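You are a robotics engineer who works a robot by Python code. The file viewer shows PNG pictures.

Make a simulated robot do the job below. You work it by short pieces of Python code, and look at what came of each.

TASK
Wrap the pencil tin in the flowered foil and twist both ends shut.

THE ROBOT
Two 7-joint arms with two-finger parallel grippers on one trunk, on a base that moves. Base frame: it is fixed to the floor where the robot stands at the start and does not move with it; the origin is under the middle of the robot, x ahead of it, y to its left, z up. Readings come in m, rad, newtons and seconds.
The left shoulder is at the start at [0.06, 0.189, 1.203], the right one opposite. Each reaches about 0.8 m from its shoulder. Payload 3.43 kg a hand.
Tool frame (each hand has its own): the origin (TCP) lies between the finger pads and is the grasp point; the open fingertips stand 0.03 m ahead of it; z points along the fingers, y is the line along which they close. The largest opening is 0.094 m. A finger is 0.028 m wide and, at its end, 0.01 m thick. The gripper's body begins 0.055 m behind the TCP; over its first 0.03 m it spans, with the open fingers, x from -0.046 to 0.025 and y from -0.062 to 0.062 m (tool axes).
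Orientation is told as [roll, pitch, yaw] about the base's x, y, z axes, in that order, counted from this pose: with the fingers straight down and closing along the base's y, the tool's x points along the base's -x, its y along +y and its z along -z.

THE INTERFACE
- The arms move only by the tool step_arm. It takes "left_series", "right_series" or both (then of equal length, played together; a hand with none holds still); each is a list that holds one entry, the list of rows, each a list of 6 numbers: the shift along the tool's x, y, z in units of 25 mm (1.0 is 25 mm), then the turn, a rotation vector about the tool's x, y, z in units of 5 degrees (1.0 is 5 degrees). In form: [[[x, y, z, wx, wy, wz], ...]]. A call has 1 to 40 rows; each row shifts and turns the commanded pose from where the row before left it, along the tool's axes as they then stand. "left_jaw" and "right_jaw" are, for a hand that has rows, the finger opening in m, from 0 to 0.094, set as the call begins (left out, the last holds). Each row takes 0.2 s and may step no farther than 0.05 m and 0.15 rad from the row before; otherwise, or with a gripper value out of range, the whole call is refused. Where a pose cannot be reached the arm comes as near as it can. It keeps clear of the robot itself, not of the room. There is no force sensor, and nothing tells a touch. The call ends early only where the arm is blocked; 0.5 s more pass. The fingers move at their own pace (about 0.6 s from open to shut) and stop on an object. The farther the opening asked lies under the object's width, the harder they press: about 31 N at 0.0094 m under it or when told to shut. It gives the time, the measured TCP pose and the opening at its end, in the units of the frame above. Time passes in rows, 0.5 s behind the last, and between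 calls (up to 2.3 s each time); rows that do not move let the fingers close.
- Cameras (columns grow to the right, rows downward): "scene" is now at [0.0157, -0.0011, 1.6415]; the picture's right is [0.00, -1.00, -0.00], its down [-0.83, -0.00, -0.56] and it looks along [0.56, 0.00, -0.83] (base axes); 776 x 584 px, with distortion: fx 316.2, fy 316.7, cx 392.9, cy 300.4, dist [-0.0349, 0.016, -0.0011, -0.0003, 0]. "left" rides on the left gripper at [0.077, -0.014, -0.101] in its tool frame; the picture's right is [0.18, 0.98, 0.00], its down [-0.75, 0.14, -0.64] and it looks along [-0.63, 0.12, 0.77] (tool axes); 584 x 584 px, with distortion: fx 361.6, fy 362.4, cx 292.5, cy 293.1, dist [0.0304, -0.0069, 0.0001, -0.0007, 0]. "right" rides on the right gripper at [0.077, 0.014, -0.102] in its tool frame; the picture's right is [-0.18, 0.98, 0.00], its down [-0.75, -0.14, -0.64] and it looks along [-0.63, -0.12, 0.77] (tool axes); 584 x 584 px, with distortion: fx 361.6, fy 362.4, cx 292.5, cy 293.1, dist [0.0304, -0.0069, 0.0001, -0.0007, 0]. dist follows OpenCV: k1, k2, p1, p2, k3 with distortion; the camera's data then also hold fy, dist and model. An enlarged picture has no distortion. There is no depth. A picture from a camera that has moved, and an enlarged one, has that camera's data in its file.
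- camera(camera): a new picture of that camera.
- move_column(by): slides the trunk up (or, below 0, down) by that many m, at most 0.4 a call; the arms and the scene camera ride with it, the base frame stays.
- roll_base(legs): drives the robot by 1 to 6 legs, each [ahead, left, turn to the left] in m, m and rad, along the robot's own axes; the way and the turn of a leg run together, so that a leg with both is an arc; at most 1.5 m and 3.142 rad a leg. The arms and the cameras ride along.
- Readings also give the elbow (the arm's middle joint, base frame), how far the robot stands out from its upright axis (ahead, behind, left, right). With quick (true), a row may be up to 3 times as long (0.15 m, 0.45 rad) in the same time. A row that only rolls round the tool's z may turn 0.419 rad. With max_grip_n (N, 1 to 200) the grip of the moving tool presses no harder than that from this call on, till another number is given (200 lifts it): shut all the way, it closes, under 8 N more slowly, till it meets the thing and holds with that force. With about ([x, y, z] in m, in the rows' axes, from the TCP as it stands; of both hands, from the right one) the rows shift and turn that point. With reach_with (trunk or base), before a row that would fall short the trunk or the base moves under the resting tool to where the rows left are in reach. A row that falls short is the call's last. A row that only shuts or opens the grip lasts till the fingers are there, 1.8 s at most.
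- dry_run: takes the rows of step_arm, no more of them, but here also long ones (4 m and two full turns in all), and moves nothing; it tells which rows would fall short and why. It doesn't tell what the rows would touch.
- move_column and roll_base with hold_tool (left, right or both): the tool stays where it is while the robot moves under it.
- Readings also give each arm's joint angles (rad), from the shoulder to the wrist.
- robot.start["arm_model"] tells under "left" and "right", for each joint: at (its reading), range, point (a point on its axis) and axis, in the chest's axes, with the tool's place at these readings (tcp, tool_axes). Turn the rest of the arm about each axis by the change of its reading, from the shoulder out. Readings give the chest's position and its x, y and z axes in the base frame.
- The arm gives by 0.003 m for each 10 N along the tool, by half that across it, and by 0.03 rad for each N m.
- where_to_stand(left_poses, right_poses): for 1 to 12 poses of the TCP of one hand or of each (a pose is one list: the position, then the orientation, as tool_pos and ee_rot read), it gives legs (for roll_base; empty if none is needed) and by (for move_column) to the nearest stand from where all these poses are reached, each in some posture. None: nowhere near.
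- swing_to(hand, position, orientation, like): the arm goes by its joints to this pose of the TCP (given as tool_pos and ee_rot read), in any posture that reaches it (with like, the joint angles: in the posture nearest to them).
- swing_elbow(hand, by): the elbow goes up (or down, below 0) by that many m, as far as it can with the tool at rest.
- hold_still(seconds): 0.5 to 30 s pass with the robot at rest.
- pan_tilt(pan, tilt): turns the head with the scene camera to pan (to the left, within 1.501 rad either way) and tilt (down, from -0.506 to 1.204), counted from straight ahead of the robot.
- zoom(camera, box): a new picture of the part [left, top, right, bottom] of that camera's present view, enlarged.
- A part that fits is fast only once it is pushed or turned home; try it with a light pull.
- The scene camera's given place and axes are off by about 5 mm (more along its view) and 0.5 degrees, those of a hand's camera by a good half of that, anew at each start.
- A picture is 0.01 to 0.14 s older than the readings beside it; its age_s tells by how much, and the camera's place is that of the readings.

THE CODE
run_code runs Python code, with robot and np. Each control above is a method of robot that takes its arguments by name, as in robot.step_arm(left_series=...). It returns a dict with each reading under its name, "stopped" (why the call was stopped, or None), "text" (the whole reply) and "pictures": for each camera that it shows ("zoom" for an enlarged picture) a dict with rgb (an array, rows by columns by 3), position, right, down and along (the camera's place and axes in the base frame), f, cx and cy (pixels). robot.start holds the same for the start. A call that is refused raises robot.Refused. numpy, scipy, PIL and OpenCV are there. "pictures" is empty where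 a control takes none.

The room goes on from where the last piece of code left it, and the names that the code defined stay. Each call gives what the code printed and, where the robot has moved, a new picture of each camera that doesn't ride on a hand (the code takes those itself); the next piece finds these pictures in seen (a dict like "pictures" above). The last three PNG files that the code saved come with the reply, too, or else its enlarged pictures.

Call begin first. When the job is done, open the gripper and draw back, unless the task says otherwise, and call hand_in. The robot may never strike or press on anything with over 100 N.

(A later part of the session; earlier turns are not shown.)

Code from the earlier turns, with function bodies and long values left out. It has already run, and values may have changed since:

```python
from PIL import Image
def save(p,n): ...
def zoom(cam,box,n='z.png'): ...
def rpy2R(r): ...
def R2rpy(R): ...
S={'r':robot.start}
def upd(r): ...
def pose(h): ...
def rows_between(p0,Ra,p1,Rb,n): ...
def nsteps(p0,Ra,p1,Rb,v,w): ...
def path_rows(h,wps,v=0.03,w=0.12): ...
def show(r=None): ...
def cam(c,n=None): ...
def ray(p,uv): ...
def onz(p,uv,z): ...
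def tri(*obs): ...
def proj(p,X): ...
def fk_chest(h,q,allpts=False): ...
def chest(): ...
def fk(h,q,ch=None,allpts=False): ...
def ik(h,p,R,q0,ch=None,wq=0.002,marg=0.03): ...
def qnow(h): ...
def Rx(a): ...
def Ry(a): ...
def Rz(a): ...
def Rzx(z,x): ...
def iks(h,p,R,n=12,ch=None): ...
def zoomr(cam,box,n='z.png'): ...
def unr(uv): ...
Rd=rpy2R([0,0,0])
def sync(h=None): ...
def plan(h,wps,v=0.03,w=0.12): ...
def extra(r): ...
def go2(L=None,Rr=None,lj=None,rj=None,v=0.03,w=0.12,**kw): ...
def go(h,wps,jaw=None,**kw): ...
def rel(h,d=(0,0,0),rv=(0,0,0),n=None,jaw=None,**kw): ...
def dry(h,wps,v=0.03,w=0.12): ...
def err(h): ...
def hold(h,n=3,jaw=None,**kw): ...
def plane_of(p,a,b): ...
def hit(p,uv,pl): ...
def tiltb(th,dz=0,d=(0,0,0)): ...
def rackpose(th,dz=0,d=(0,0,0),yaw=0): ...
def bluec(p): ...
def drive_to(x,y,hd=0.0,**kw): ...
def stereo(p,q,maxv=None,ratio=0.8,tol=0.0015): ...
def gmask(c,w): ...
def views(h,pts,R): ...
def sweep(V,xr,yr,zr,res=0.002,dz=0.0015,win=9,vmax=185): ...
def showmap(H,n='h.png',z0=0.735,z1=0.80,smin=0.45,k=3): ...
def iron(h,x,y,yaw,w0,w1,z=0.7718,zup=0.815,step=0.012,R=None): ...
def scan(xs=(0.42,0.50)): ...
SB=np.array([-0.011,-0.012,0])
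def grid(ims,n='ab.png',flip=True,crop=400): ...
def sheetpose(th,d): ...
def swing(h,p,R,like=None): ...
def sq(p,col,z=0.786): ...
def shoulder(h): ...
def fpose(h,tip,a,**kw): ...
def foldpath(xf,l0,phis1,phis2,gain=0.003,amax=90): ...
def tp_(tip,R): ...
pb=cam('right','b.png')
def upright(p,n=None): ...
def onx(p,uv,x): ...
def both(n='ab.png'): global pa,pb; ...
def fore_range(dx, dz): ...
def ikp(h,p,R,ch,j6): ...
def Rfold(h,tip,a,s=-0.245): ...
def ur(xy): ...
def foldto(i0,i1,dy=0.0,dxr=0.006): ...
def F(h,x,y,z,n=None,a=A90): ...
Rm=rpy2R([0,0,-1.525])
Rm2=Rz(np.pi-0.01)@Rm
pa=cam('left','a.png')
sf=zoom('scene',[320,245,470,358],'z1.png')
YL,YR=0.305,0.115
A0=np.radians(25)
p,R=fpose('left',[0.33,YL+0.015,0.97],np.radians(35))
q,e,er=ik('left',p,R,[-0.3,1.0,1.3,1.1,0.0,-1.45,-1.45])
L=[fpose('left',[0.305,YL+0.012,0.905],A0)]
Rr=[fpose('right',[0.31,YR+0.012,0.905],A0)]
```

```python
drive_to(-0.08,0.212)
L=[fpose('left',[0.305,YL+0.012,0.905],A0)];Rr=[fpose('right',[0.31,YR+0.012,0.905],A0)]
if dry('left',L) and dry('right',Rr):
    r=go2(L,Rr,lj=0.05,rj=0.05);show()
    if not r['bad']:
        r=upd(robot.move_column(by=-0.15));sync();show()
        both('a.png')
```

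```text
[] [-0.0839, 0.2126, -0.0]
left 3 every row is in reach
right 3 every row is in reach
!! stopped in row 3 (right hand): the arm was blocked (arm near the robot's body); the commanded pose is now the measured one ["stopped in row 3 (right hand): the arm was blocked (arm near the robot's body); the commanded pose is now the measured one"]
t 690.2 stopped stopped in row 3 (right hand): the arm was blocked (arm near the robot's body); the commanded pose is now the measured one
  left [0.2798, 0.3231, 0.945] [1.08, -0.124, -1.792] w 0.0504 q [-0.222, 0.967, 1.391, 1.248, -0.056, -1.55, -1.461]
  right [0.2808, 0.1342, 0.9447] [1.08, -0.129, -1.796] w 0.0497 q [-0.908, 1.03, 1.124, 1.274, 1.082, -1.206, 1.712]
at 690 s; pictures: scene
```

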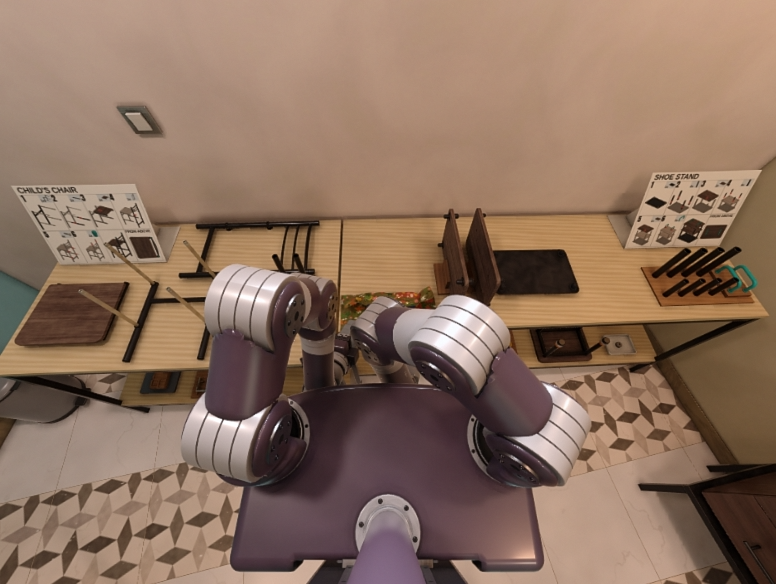

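```python
go2([fpose('left',[0.325,YL+0.012,0.95],np.radians(30))],[fpose('right',[0.325,YR+0.012,0.95],np.radians(30))])
drive_to(-0.125,0.212)
L=[fpose('left',[0.305,YL+0.012,0.905],A0)];Rr=[fpose('right',[0.31,YR+0.012,0.905],A0)]
if dry('left',L) and dry('right',Rr):
    r=go2(L,Rr,lj=0.05,rj=0.05);show()
    if not r['bad']:
        r=upd(robot.move_column(by=-0.15));sync();show()
        both('a.png')
```

```text
[] [-0.1235, 0.212, -0.001]
left 2 every row is in reach
right 2 every row is in reach
t 693.6 stopped None
  left [0.2801, 0.325, 0.9172] [1.143, -0.102, -1.798] w 0.0504 q [-0.164, 1.138, 1.293, 1.058, -0.099, -1.494, -1.496]
  right [0.2844, 0.1356, 0.9186] [1.145, -0.106, -1.795] w 0.0497 q [-0.777, 1.206, 1.047, 1.082, 0.986, -1.251, 1.632]
t 696.0 stopped None
  left [0.2787, 0.3244, 0.7676] [1.143, -0.102, -1.798] w 0.0504 q [-0.162, 1.175, 1.265, 1.056, -0.101, -1.499, -1.497]
  right [0.2842, 0.1345, 0.7672] [1.145, -0.106, -1.795] w 0.0497 q [-0.777, 1.237, 1.028, 1.072, 0.983, -1.253, 1.635]
at 696 s; pictures: scene, a.png
```

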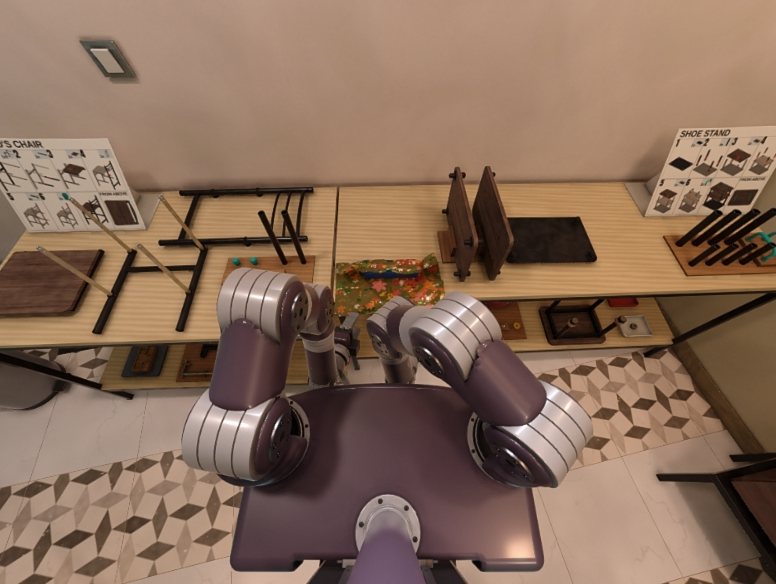

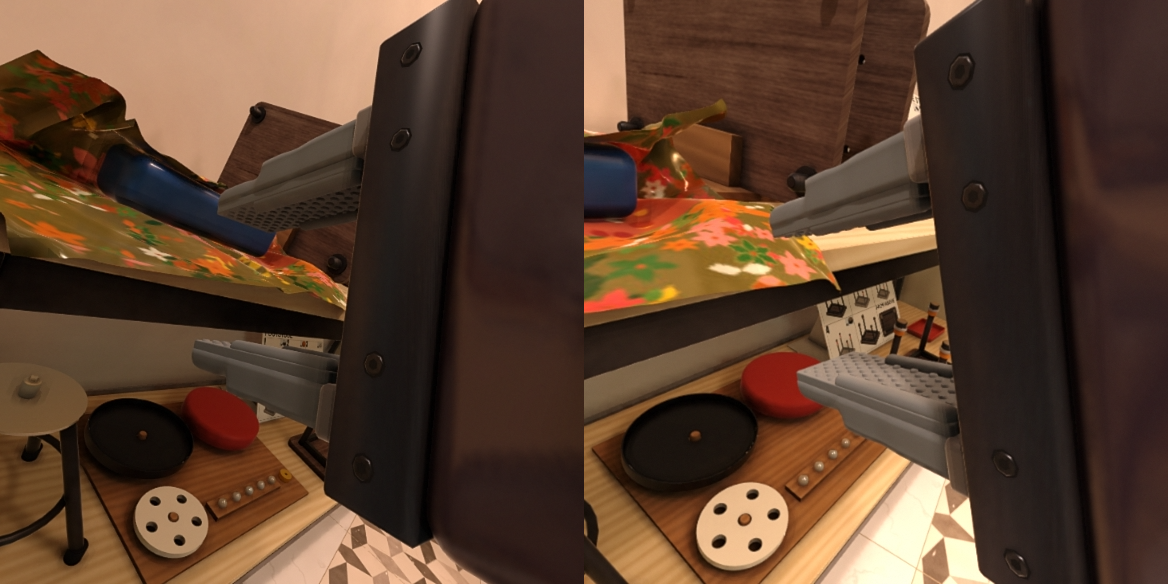

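```python
sfc=dict(sf);sfc['position']=np.array(sf['position'])+SB
plL=plane_of(sfc,(130,466),(260,456));plR=plane_of(sfc,(430,445),(600,433))
for xy in [(60,262),(150,275),(200,281),(240,285)]: print('L',hit(pa,ur(xy),plL))
for xy in [(5,312),(100,303),(150,296),(200,288),(255,290)]: print('R',hit(pb,ur(xy),plR))
```

```text
L [0.3263 0.3726 0.7437]
L [0.3281 0.3398 0.7459]
L [0.3292 0.3146 0.7483]
L [0.33   0.2891 0.7513]
R [0.3367 0.1982 0.7513]
R [0.342  0.167  0.7448]
R [0.3454 0.143  0.7413]
R [0.3498 0.11   0.7373]
R [0.3635 0.0451 0.718 ]
at 696 s; pictures: none, as the robot has not moved
```

```python
print('L corner',tri((sfc,(97,240)),(pa,ur((38,50)))),'L ridge',tri((sfc,(186,225)),(pa,ur((132,120)))))
print('R corner',tri((sfc,(633,175)),(pb,ur((141,102)))))
za=robot.zoom(camera='left',box=[330,0,584,254])['pictures']['zoom'];zb=robot.zoom(camera='right',box=[330,0,584,254])['pictures']['zoom']
Image.fromarray(np.hstack([upright(za),upright(zb)])).save('ab.png')
```

```text
L corner (array([0.4444, 0.3693, 0.8066]), [0.0015, 0.0015]) L ridge (array([0.456 , 0.3158, 0.8025]), [0.0014, 0.0014])
R corner (array([0.4831, 0.0579, 0.821 ]), [0.0043, 0.0043])
at 696 s; pictures: ab.png
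```

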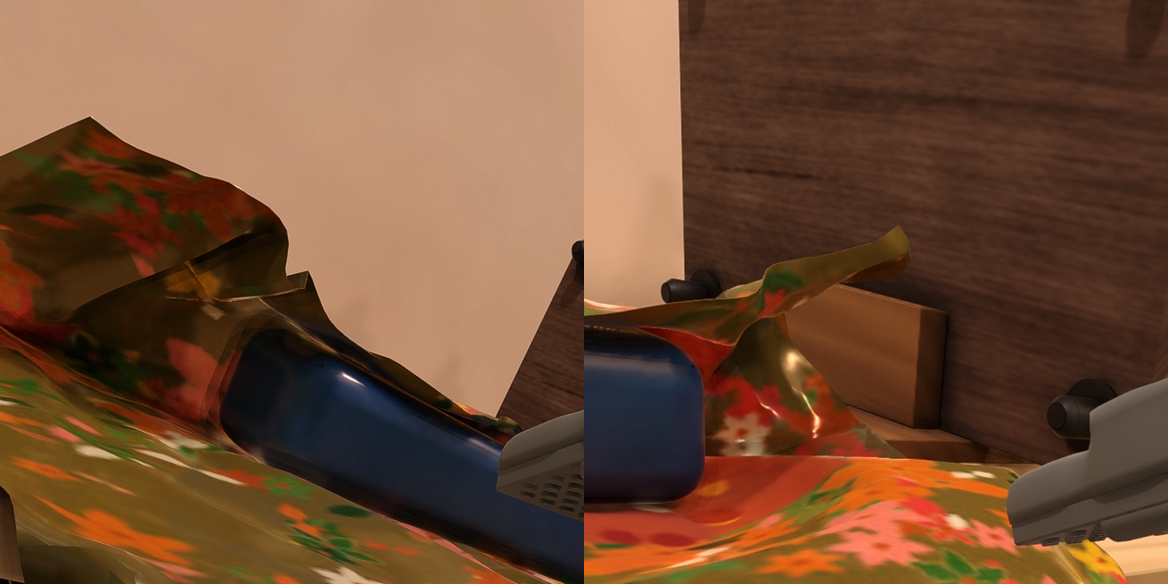

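```python
A5=np.radians(52)
L=[F('left',0.33,0.325,0.81,5,np.radians(35)),F('left',0.40,0.34,0.85,5,A5),F('left',0.458,0.343,0.835,3,A5)]
Rr=[F('right',0.33,0.12,0.81,5,np.radians(35)),F('right',0.41,0.09,0.86,5,A5),F('right',0.495,0.075,0.845,3,A5)]
L2=[F('left',0.458,0.343,0.785,6,A5),F('left',0.475,0.343,0.762,5,A5)]
R2=[F('right',0.493,0.075,0.795,6,A5),F('right',0.493,0.075,0.768,5,A5)]
if dry('left',L+L2) and dry('right',Rr+R2):
    r=go2(L,Rr,lj=0.0,rj=0.0);both('a.png')
    if not r['bad']:
        r=go2(L2,R2);both('b.png')
        go2([F('left',0.455,0.343,0.83,5,A5),F('left',0.40,0.34,0.85,3,A5)],[F('right',0.485,0.078,0.84,5,A5),F('right',0.41,0.09,0.86,3,A5)])
        both('c.png')
```

```text
left 24 every row is in reach
right 24 every row is in reach
at 705 s; pictures: scene, a.png, b.png, c.png
```

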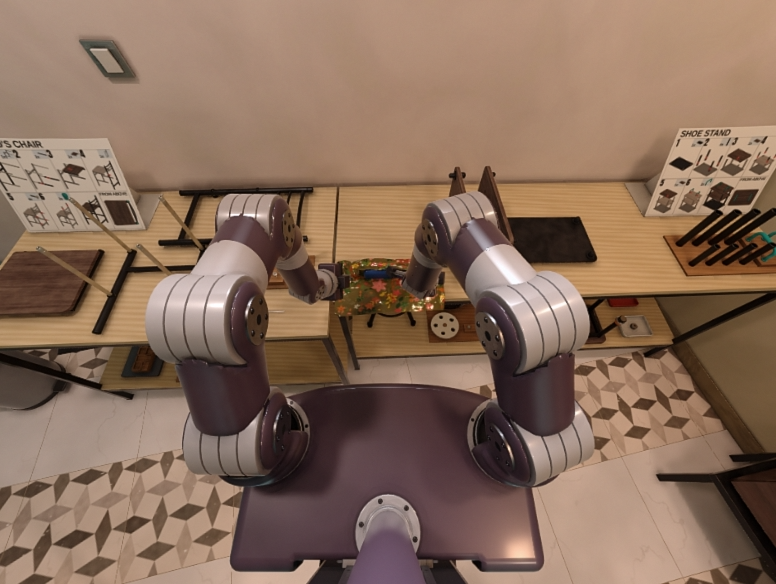

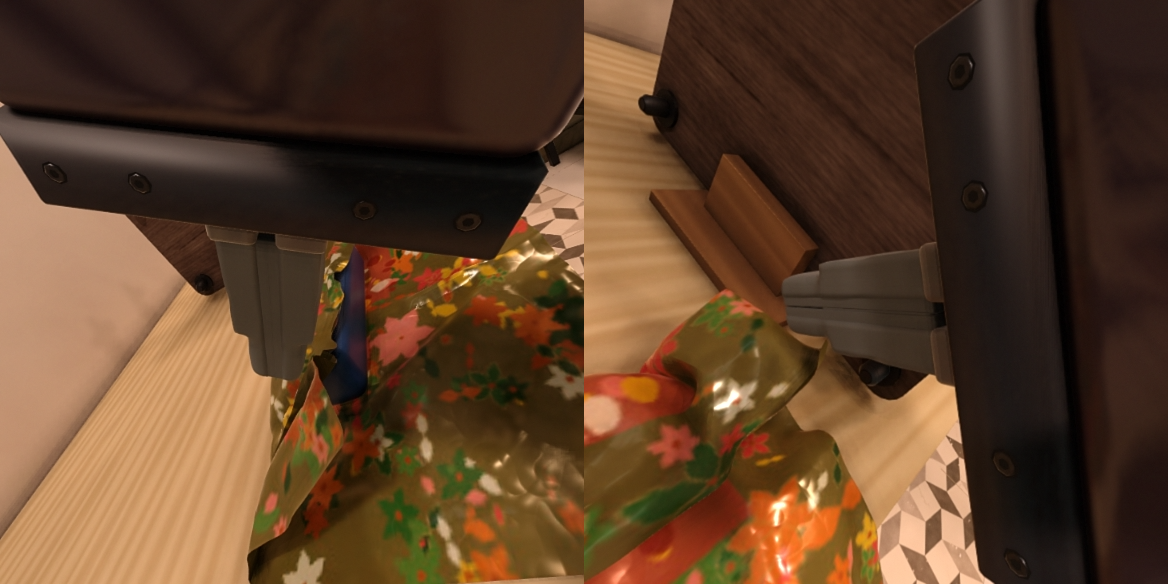

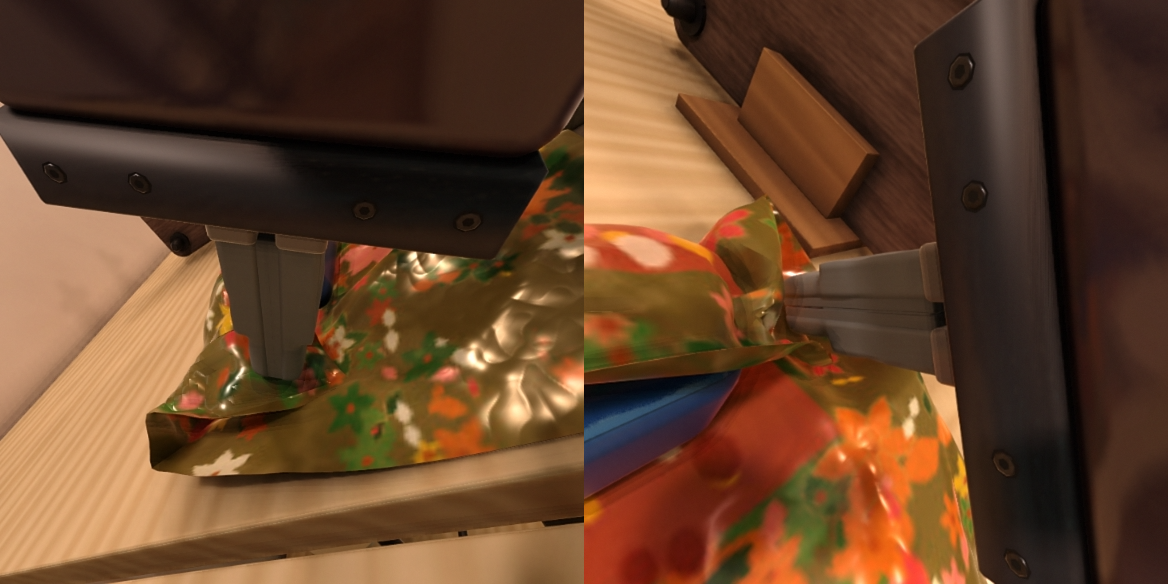

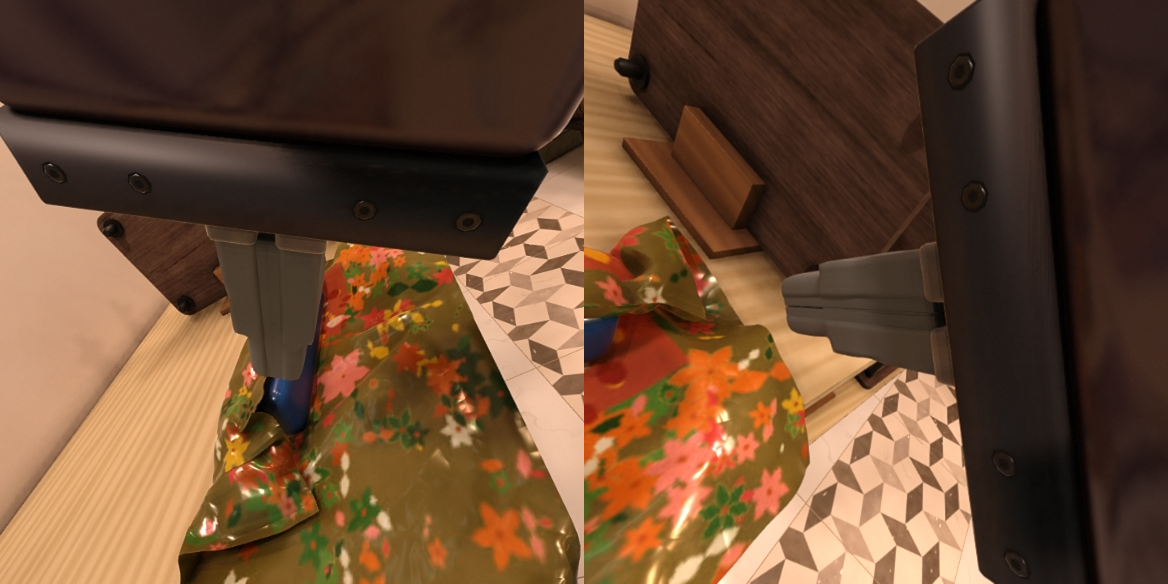

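```python
YL,YR=0.303,0.118
r=go2([F('left',0.33,0.325,0.81,5,np.radians(35)),F('left',0.305,YL+0.012,0.76,5,A0)],[F('right',0.33,0.125,0.81,5,np.radians(35)),F('right',0.31,YR+0.012,0.755,5,A0)],lj=0.05,rj=0.05)
both('a.png')
sf=zoom('scene',[320,235,460,340],'z1.png')
```

```text
at 708 s; pictures: scene, a.png, z1.png
```

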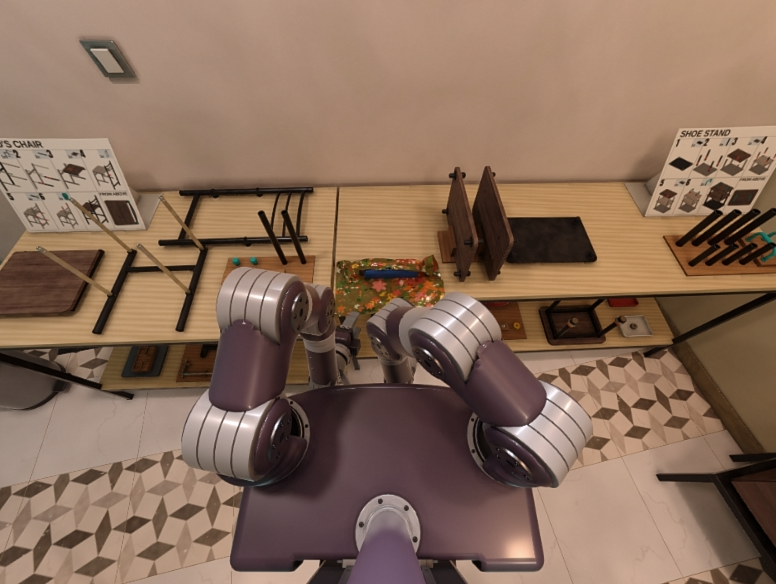

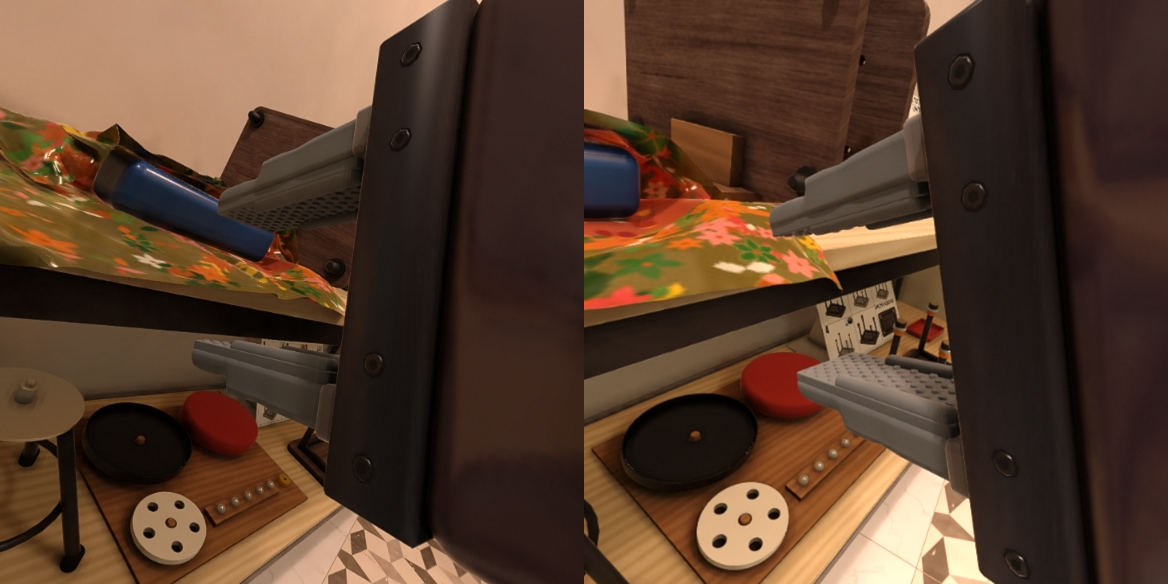

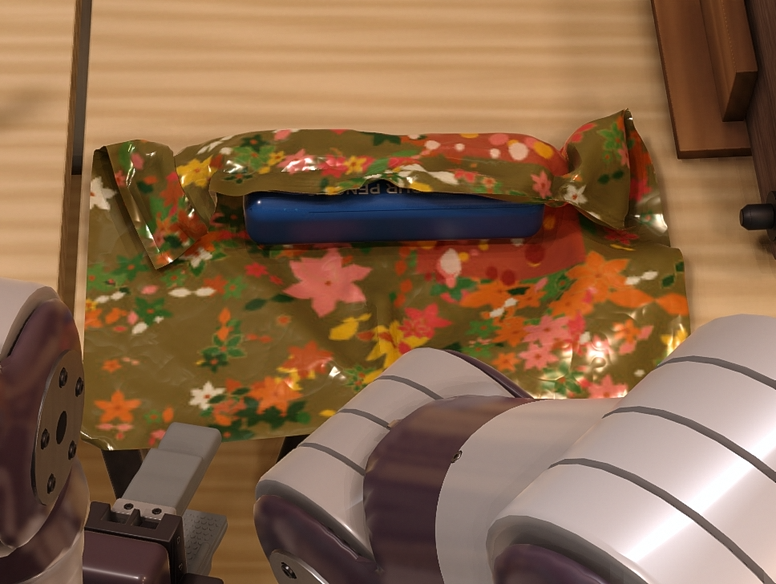

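```python
show()
zoom('scene',[320,235,460,345],'z.png')
both('b.png')
```

```text
t 707.7 stopped None
  left [0.2798, 0.3219, 0.7717] [1.148, -0.11, -1.794] w 0.0503 q [-0.175, 1.15, 1.293, 1.044, -0.087, -1.497, -1.487]
  right [0.2849, 0.1386, 0.768] [1.147, -0.109, -1.799] w 0.0506 q [-0.787, 1.23, 1.049, 1.044, 1.002, -1.243, 1.621]
at 708 s; pictures: z.png, b.png
```

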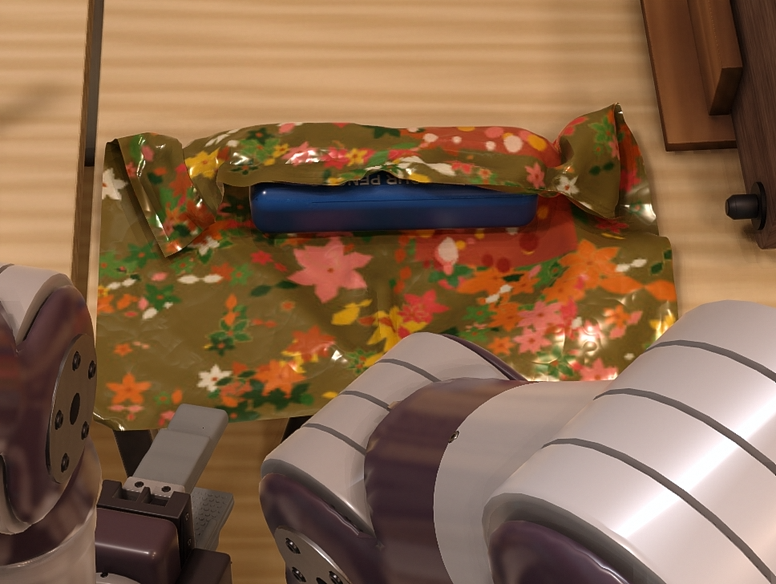

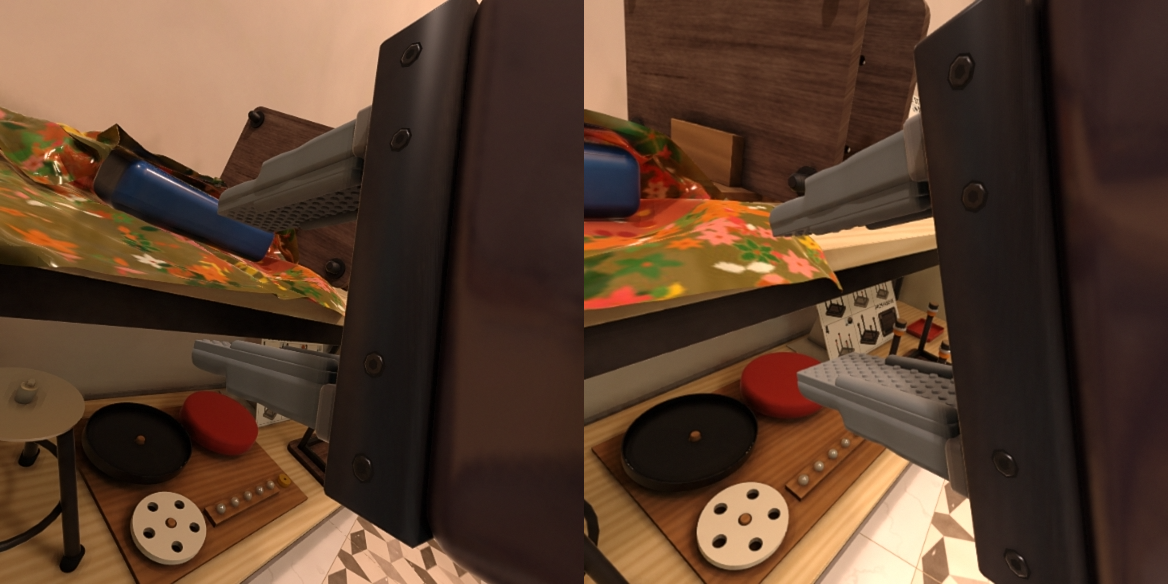

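```python
print(YL,YR,A0)
a25=np.radians(25)
L=[F('left',0.33,0.308,0.752,5,a25),F('left',0.351,0.303,0.746,5,a25)]
Rr=[F('right',0.342,0.123,0.748,5,a25),F('right',0.370,0.118,0.742,5,a25)]
r=go2(L,Rr); show()
zoom('scene',[320,235,460,345],'z.png')
both('b.png')
```

```text
0.303 0.118 0.4363323129985824
t 710.1 stopped None
  left [0.3251, 0.3104, 0.7583] [1.148, -0.11, -1.794] w 0.0503 q [-0.192, 1.223, 1.178, 0.949, -0.073, -1.363, -1.471]
  right [0.3447, 0.1247, 0.7538] [1.148, -0.108, -1.8] w 0.0506 q [-0.597, 1.325, 0.948, 0.929, 0.853, -1.19, 1.503]
at 710 s; pictures: scene, z.png, b.png
```

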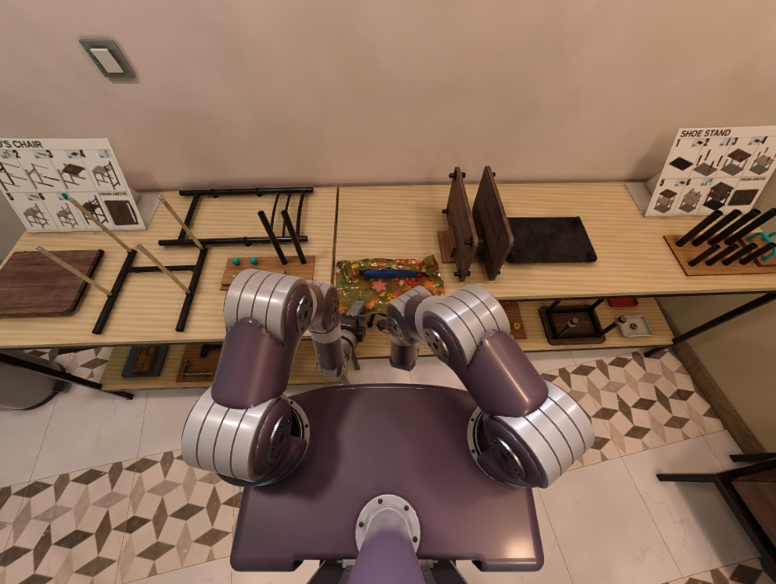

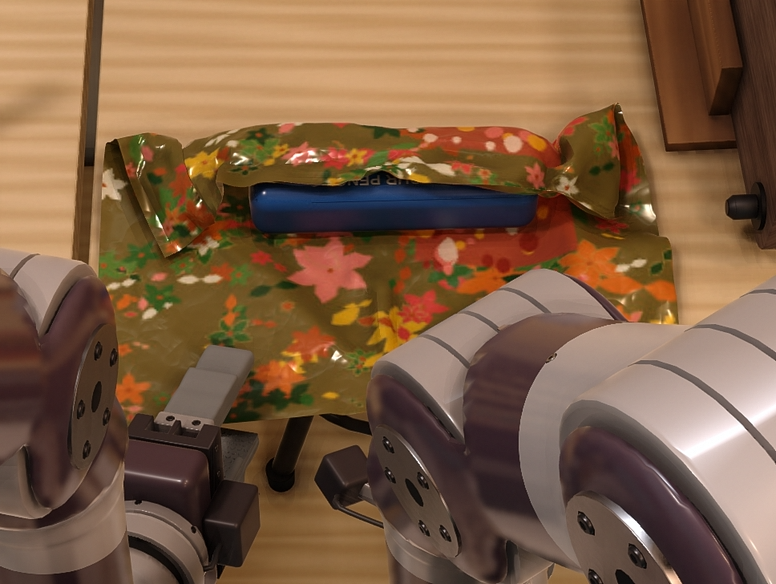

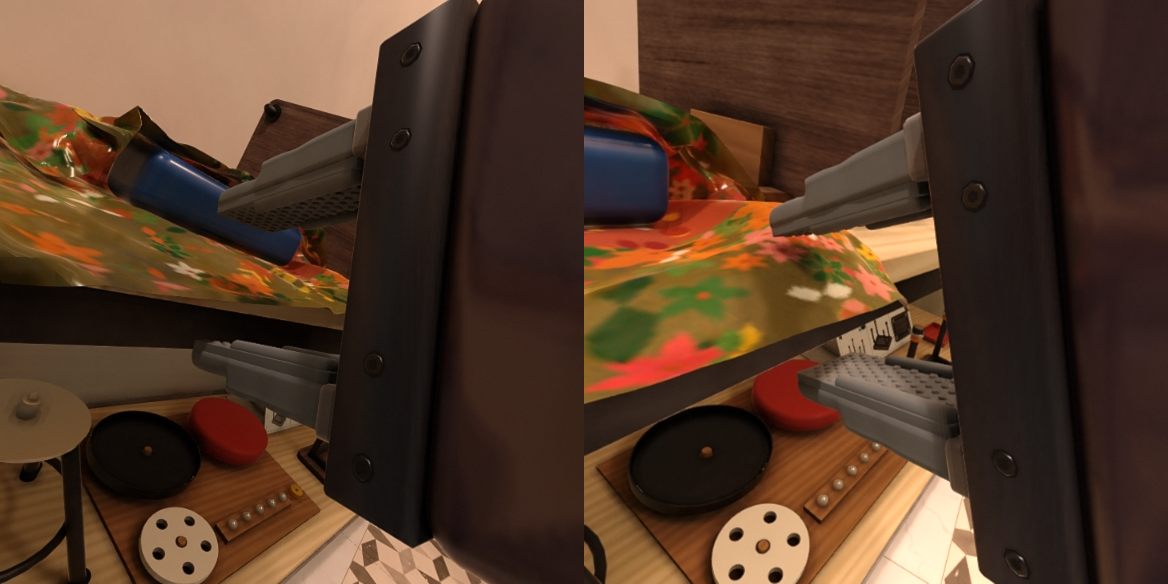

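```python
r=go2([(None,None,8)],[(None,None,8)],lj=0,rj=0,max_grip_n=10); show()
both('b0.png')
L=[F('left',0.352,0.303,0.762,5,a25)]
Rr=[F('right',0.370,0.118,0.760,5,a25)]
r=go2(L,Rr); show()
zoom('scene',[320,235,460,345],'z.png')
both('b.png')
```

```text
t 714.8 stopped None
  left [0.3251, 0.3104, 0.7586] [1.145, -0.105, -1.793] w 0.0016 q [-0.194, 1.218, 1.178, 0.955, -0.072, -1.358, -1.473]
  right [0.344, 0.1246, 0.7546] [1.148, -0.103, -1.8] w 0.0018 q [-0.597, 1.321, 0.951, 0.93, 0.853, -1.192, 1.506]
t 716.1 stopped None
  left [0.3262, 0.312, 0.7747] [1.145, -0.105, -1.793] w 0.0016 q [-0.192, 1.14, 1.204, 1.011, -0.073, -1.363, -1.473]
  right [0.3431, 0.1246, 0.7728] [1.146, -0.103, -1.8] w 0.0018 q [-0.599, 1.236, 0.984, 0.993, 0.852, -1.197, 1.515]
at 716 s; pictures: scene, b0.png, z.png, b.png
```

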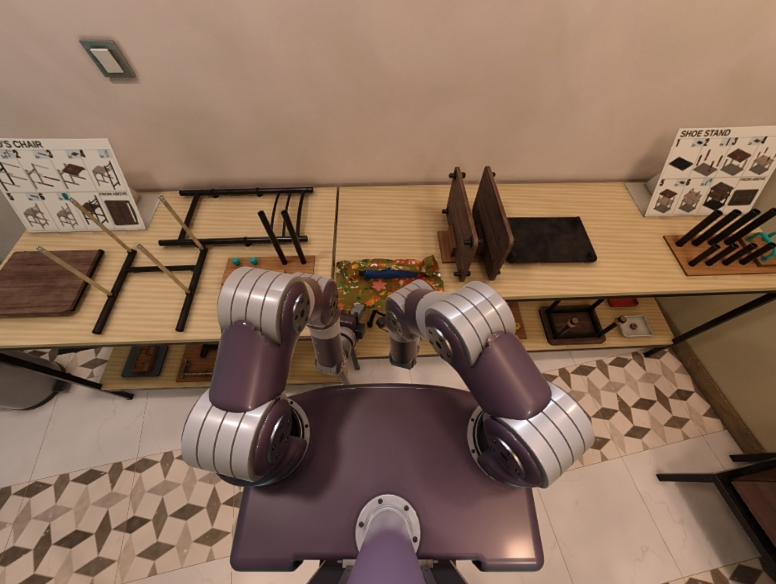

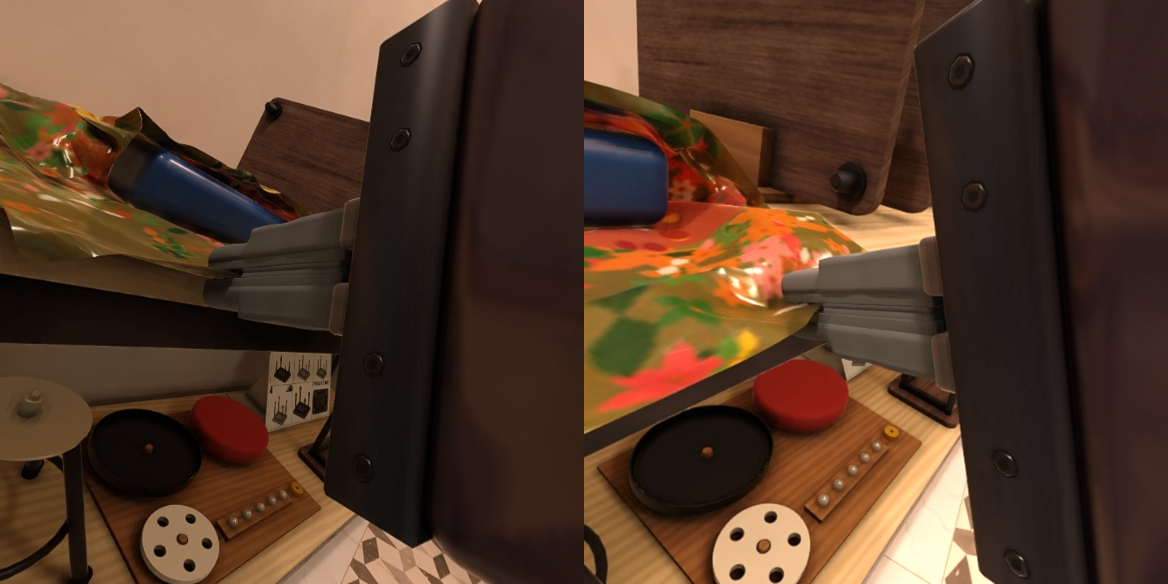

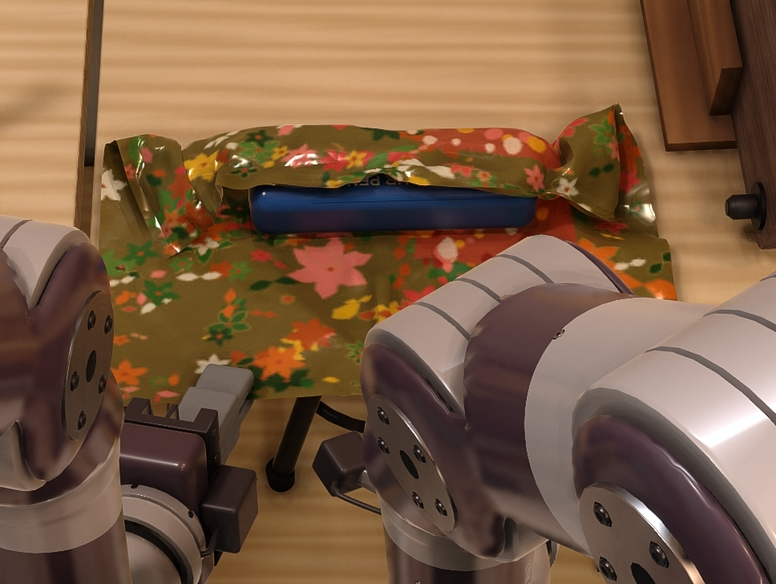

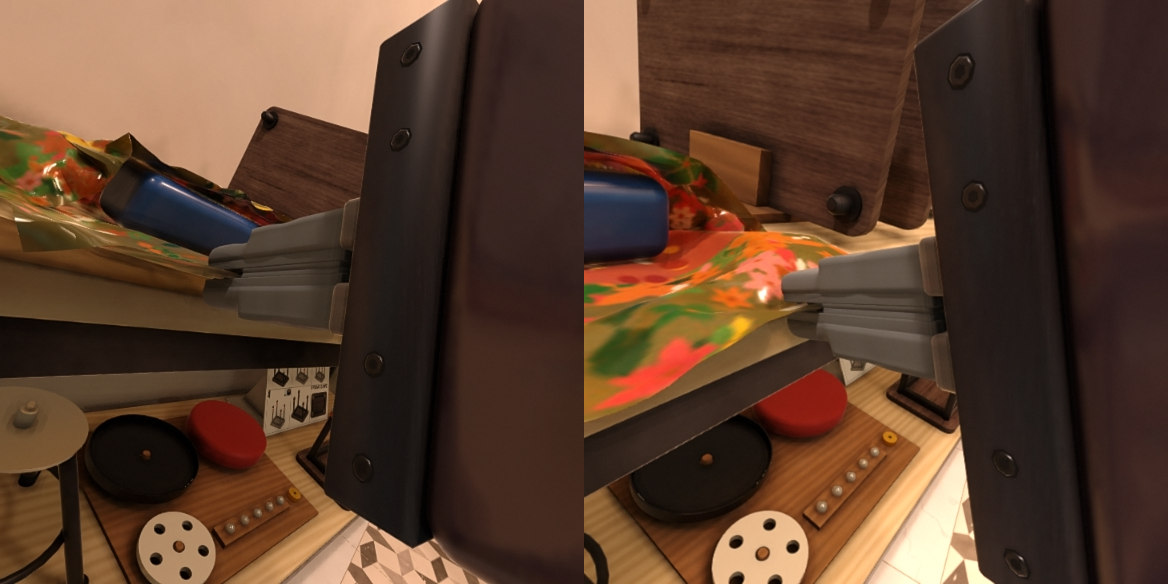

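```python
FL=foldpath(0.468,0.116,[160,150,140,130,120,110,100,90],[75,60,45,30,15,5])
FR=foldpath(0.475,0.105,[160,150,140,130,120,110,100,90],[75,60,45,30,15,5])
def fold2(i0,i1):
    for i in range(i0,i1):
        xl,zl,a=FL[i];xr,zr,_=FR[i]
        r=go2([F('left',xl,YL,zl,4,a)],[F('right',xr,YR,zr,4,a)])
        print(i,np.round([xl,zl,xr,zr,np.degrees(a)],3),qnow('left')[3:],qnow('right')[3:],err('left')[0],err('right')[0],S['r']['left_gripper_width'],S['r']['right_gripper_width'])
        if r['bad']:return False
    return True
print(np.round(FL,3),np.round(FR,3))
fold2(0,5)
zoom('scene',[320,235,460,345],'z.png')
both('b.png')
```

```text
[[0.359 0.781 0.436]
 [0.368 0.799 0.524]
 [0.379 0.816 0.698]
 [0.393 0.83  0.873]
 [0.41  0.841 1.047]
 [0.428 0.85  1.222]
 [0.448 0.855 1.396]
 [0.468 0.857 1.571]
 [0.487 0.858 1.571]
 [0.506 0.851 1.571]
 [0.521 0.839 1.571]
 [0.534 0.824 1.571]
 [0.542 0.806 1.571]
 [0.545 0.793 1.571]] [[0.376 0.777 0.436]
 [0.384 0.794 0.524]
 [0.395 0.808 0.698]
 [0.408 0.821 0.873]
 [0.422 0.832 1.047]
 [0.439 0.84  1.222]
 [0.457 0.844 1.396]
 [0.475 0.846 1.571]
 [0.491 0.847 1.571]
 [0.507 0.841 1.571]
 [0.521 0.832 1.571]
 [0.531 0.818 1.571]
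 [0.538 0.803 1.571]
 [0.541 0.792 1.571]]
0 [ 0.359  0.781  0.376  0.777 25.   ] [ 1.07  -0.075 -1.349 -1.473] [ 1.038  0.843 -1.19   1.504] [ 0.0006  0.0006 -0.0001] [ 0.0006  0.0005 -0.001 ] 0.0016 0.0018
1 [ 0.368  0.799  0.384  0.794 30.   ] [ 1.187 -0.101 -1.229 -1.449] [ 1.136  0.829 -1.086  1.452] [0.001  0.0015 0.0011] [0.0001 0.0008 0.0007] 0.0016 0.0018
2 [ 0.379  0.816  0.395  0.808 40.   ] [ 1.314 -0.157 -0.965 -1.379] [ 1.248  0.85  -0.86   1.312] [0.0008 0.0005 0.0002] [ 0.0007 -0.      0.0003] 0.0016 0.0018
3 [ 0.393  0.83   0.408  0.821 50.   ] [ 1.374 -0.271 -0.661 -1.248] [ 1.314  0.972 -0.639  1.084] [ 0.0005 -0.0003 -0.0002] [ 0.0001 -0.0001  0.0011] 0.0016 0.0018
4 [ 0.41   0.841  0.422  0.832 60.   ] [ 1.398 -0.552 -0.38  -0.949] [ 1.391  1.314 -0.438  0.656] [0.0015 0.0003 0.0002] [-0.0001 -0.0011 -0.0004] 0.0016 0.0018
at 723 s; pictures: scene, z.png, b.png
```

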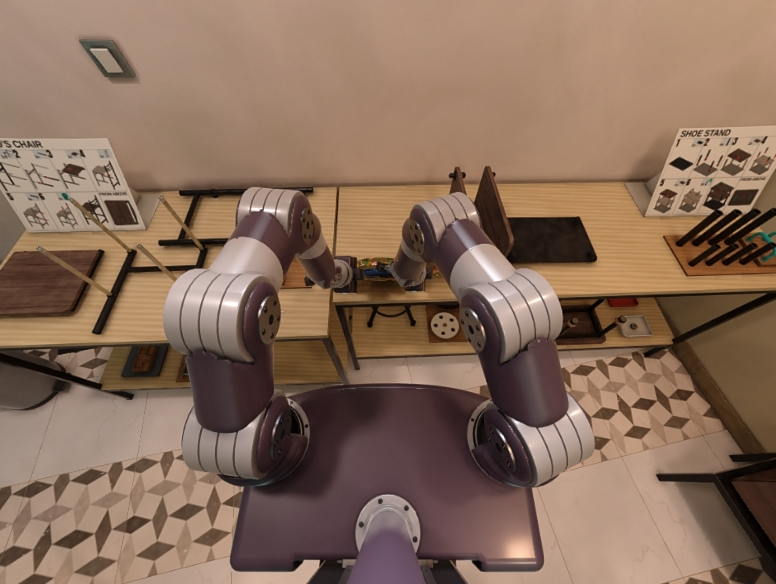

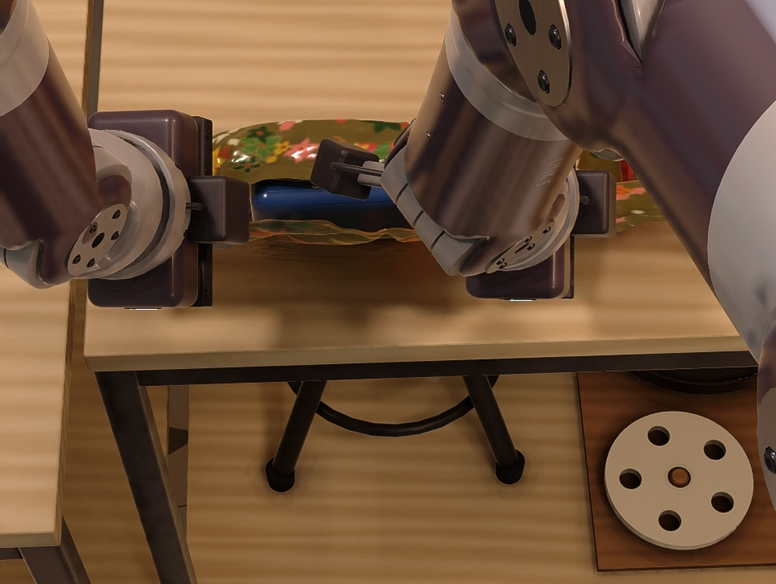

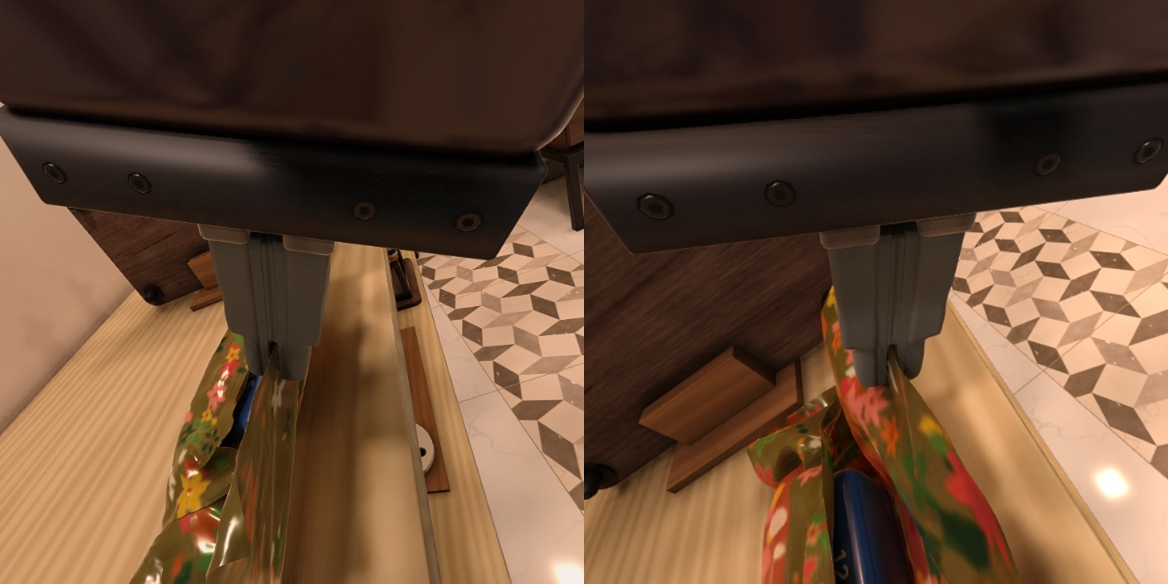

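```python
r=drive_to(-0.05,0.212,0.0,hold_tool='both'); show()
ok=fold2(5,8)
zoom('scene',[320,235,460,365],'z.png')
both('b.png')
```

```text
[] [-0.0501, 0.2115, 0.0]
t 725.0 stopped None
  left [0.397, 0.3111, 0.8669] [0.544, -0.222, -1.692] w 0.0016 q [-0.138, 0.522, 1.019, 1.56, -0.353, -0.546, -1.138]
  right [0.4078, 0.1239, 0.8562] [0.541, -0.21, -1.699] w 0.0018 q [-0.473, 0.71, 0.808, 1.503, 1.1, -0.515, 0.986]
5 [ 0.428  0.85   0.439  0.84  70.   ] [ 1.62  -0.791 -0.293 -0.689] [ 1.623  1.587 -0.367  0.401] [-0.0019 -0.0004 -0.    ] [0.0007 0.0002 0.0004] 0.0016 0.0018
6 [ 0.448  0.855  0.457  0.844 80.   ] [ 1.871 -1.84  -0.239  0.375] [ 1.646  2.337 -0.408 -0.433] [-0.0006  0.0002 -0.0001] [0.0001 0.0008 0.0025] 0.0016 0.0018
7 [ 0.468  0.857  0.475  0.846 90.   ] [ 1.67  -2.618 -0.497  1.19 ] [ 1.417  2.768 -0.693 -0.944] [-0.0009 -0.001   0.0007] [0.0007 0.0022 0.001 ] 0.0016 0.0018
at 729 s; pictures: scene, z.png, b.png
```

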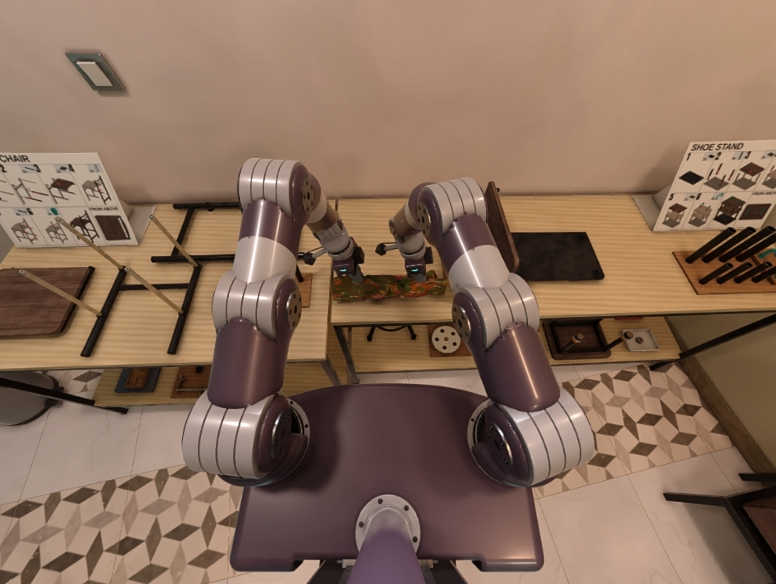

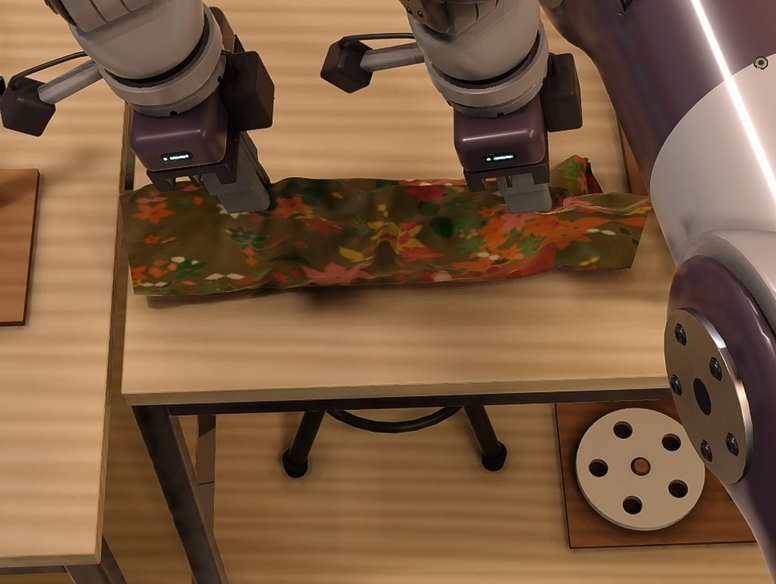

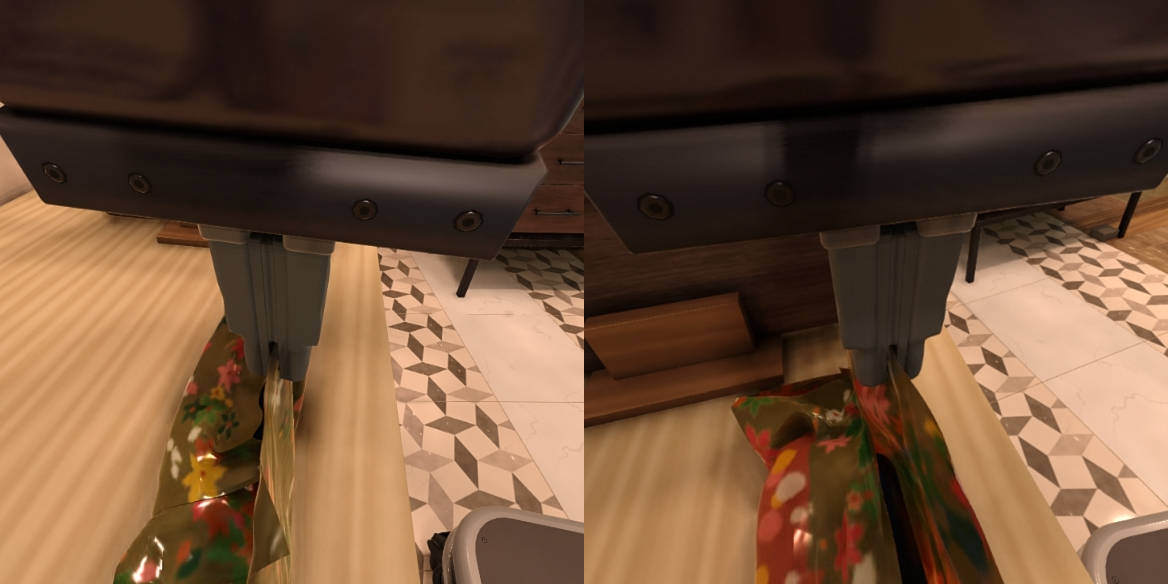

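```python
dl=dry('left',[F('left',x,YL,z,4,a) for x,z,a in FL[8:]])
dr=dry('right',[F('right',x,YR,z,4,a) for x,z,a in FR[8:]])
if dl and dr: ok=fold2(8,11)
zoom('scene',[320,235,460,345],'z.png')
both('b.png')
```

```text
left 24 every row is in reach
right 24 every row is in reach
8 [ 0.487  0.858  0.491  0.847 90.   ] [ 1.583 -2.67  -0.555  1.248] [ 1.332  2.791 -0.747 -0.986] [-0.0023 -0.0002 -0.0018] [ 0.0003  0.001  -0.0001] 0.0016 0.0018
9 [ 0.506  0.851  0.507  0.841 90.   ] [ 1.464 -2.714 -0.616  1.299] [ 1.227  2.81  -0.803 -1.021] [-0.0018 -0.0005 -0.0002] [0.0005 0.0014 0.0001] 0.0016 0.0018
10 [ 0.521  0.839  0.521  0.832 90.   ] [ 1.342 -2.745 -0.67   1.333] [ 1.117  2.824 -0.853 -1.052] [-0.0013 -0.0007  0.0007] [0.0012 0.0007 0.0006] 0.0016 0.0018
at 733 s; pictures: scene, z.png, b.png
```

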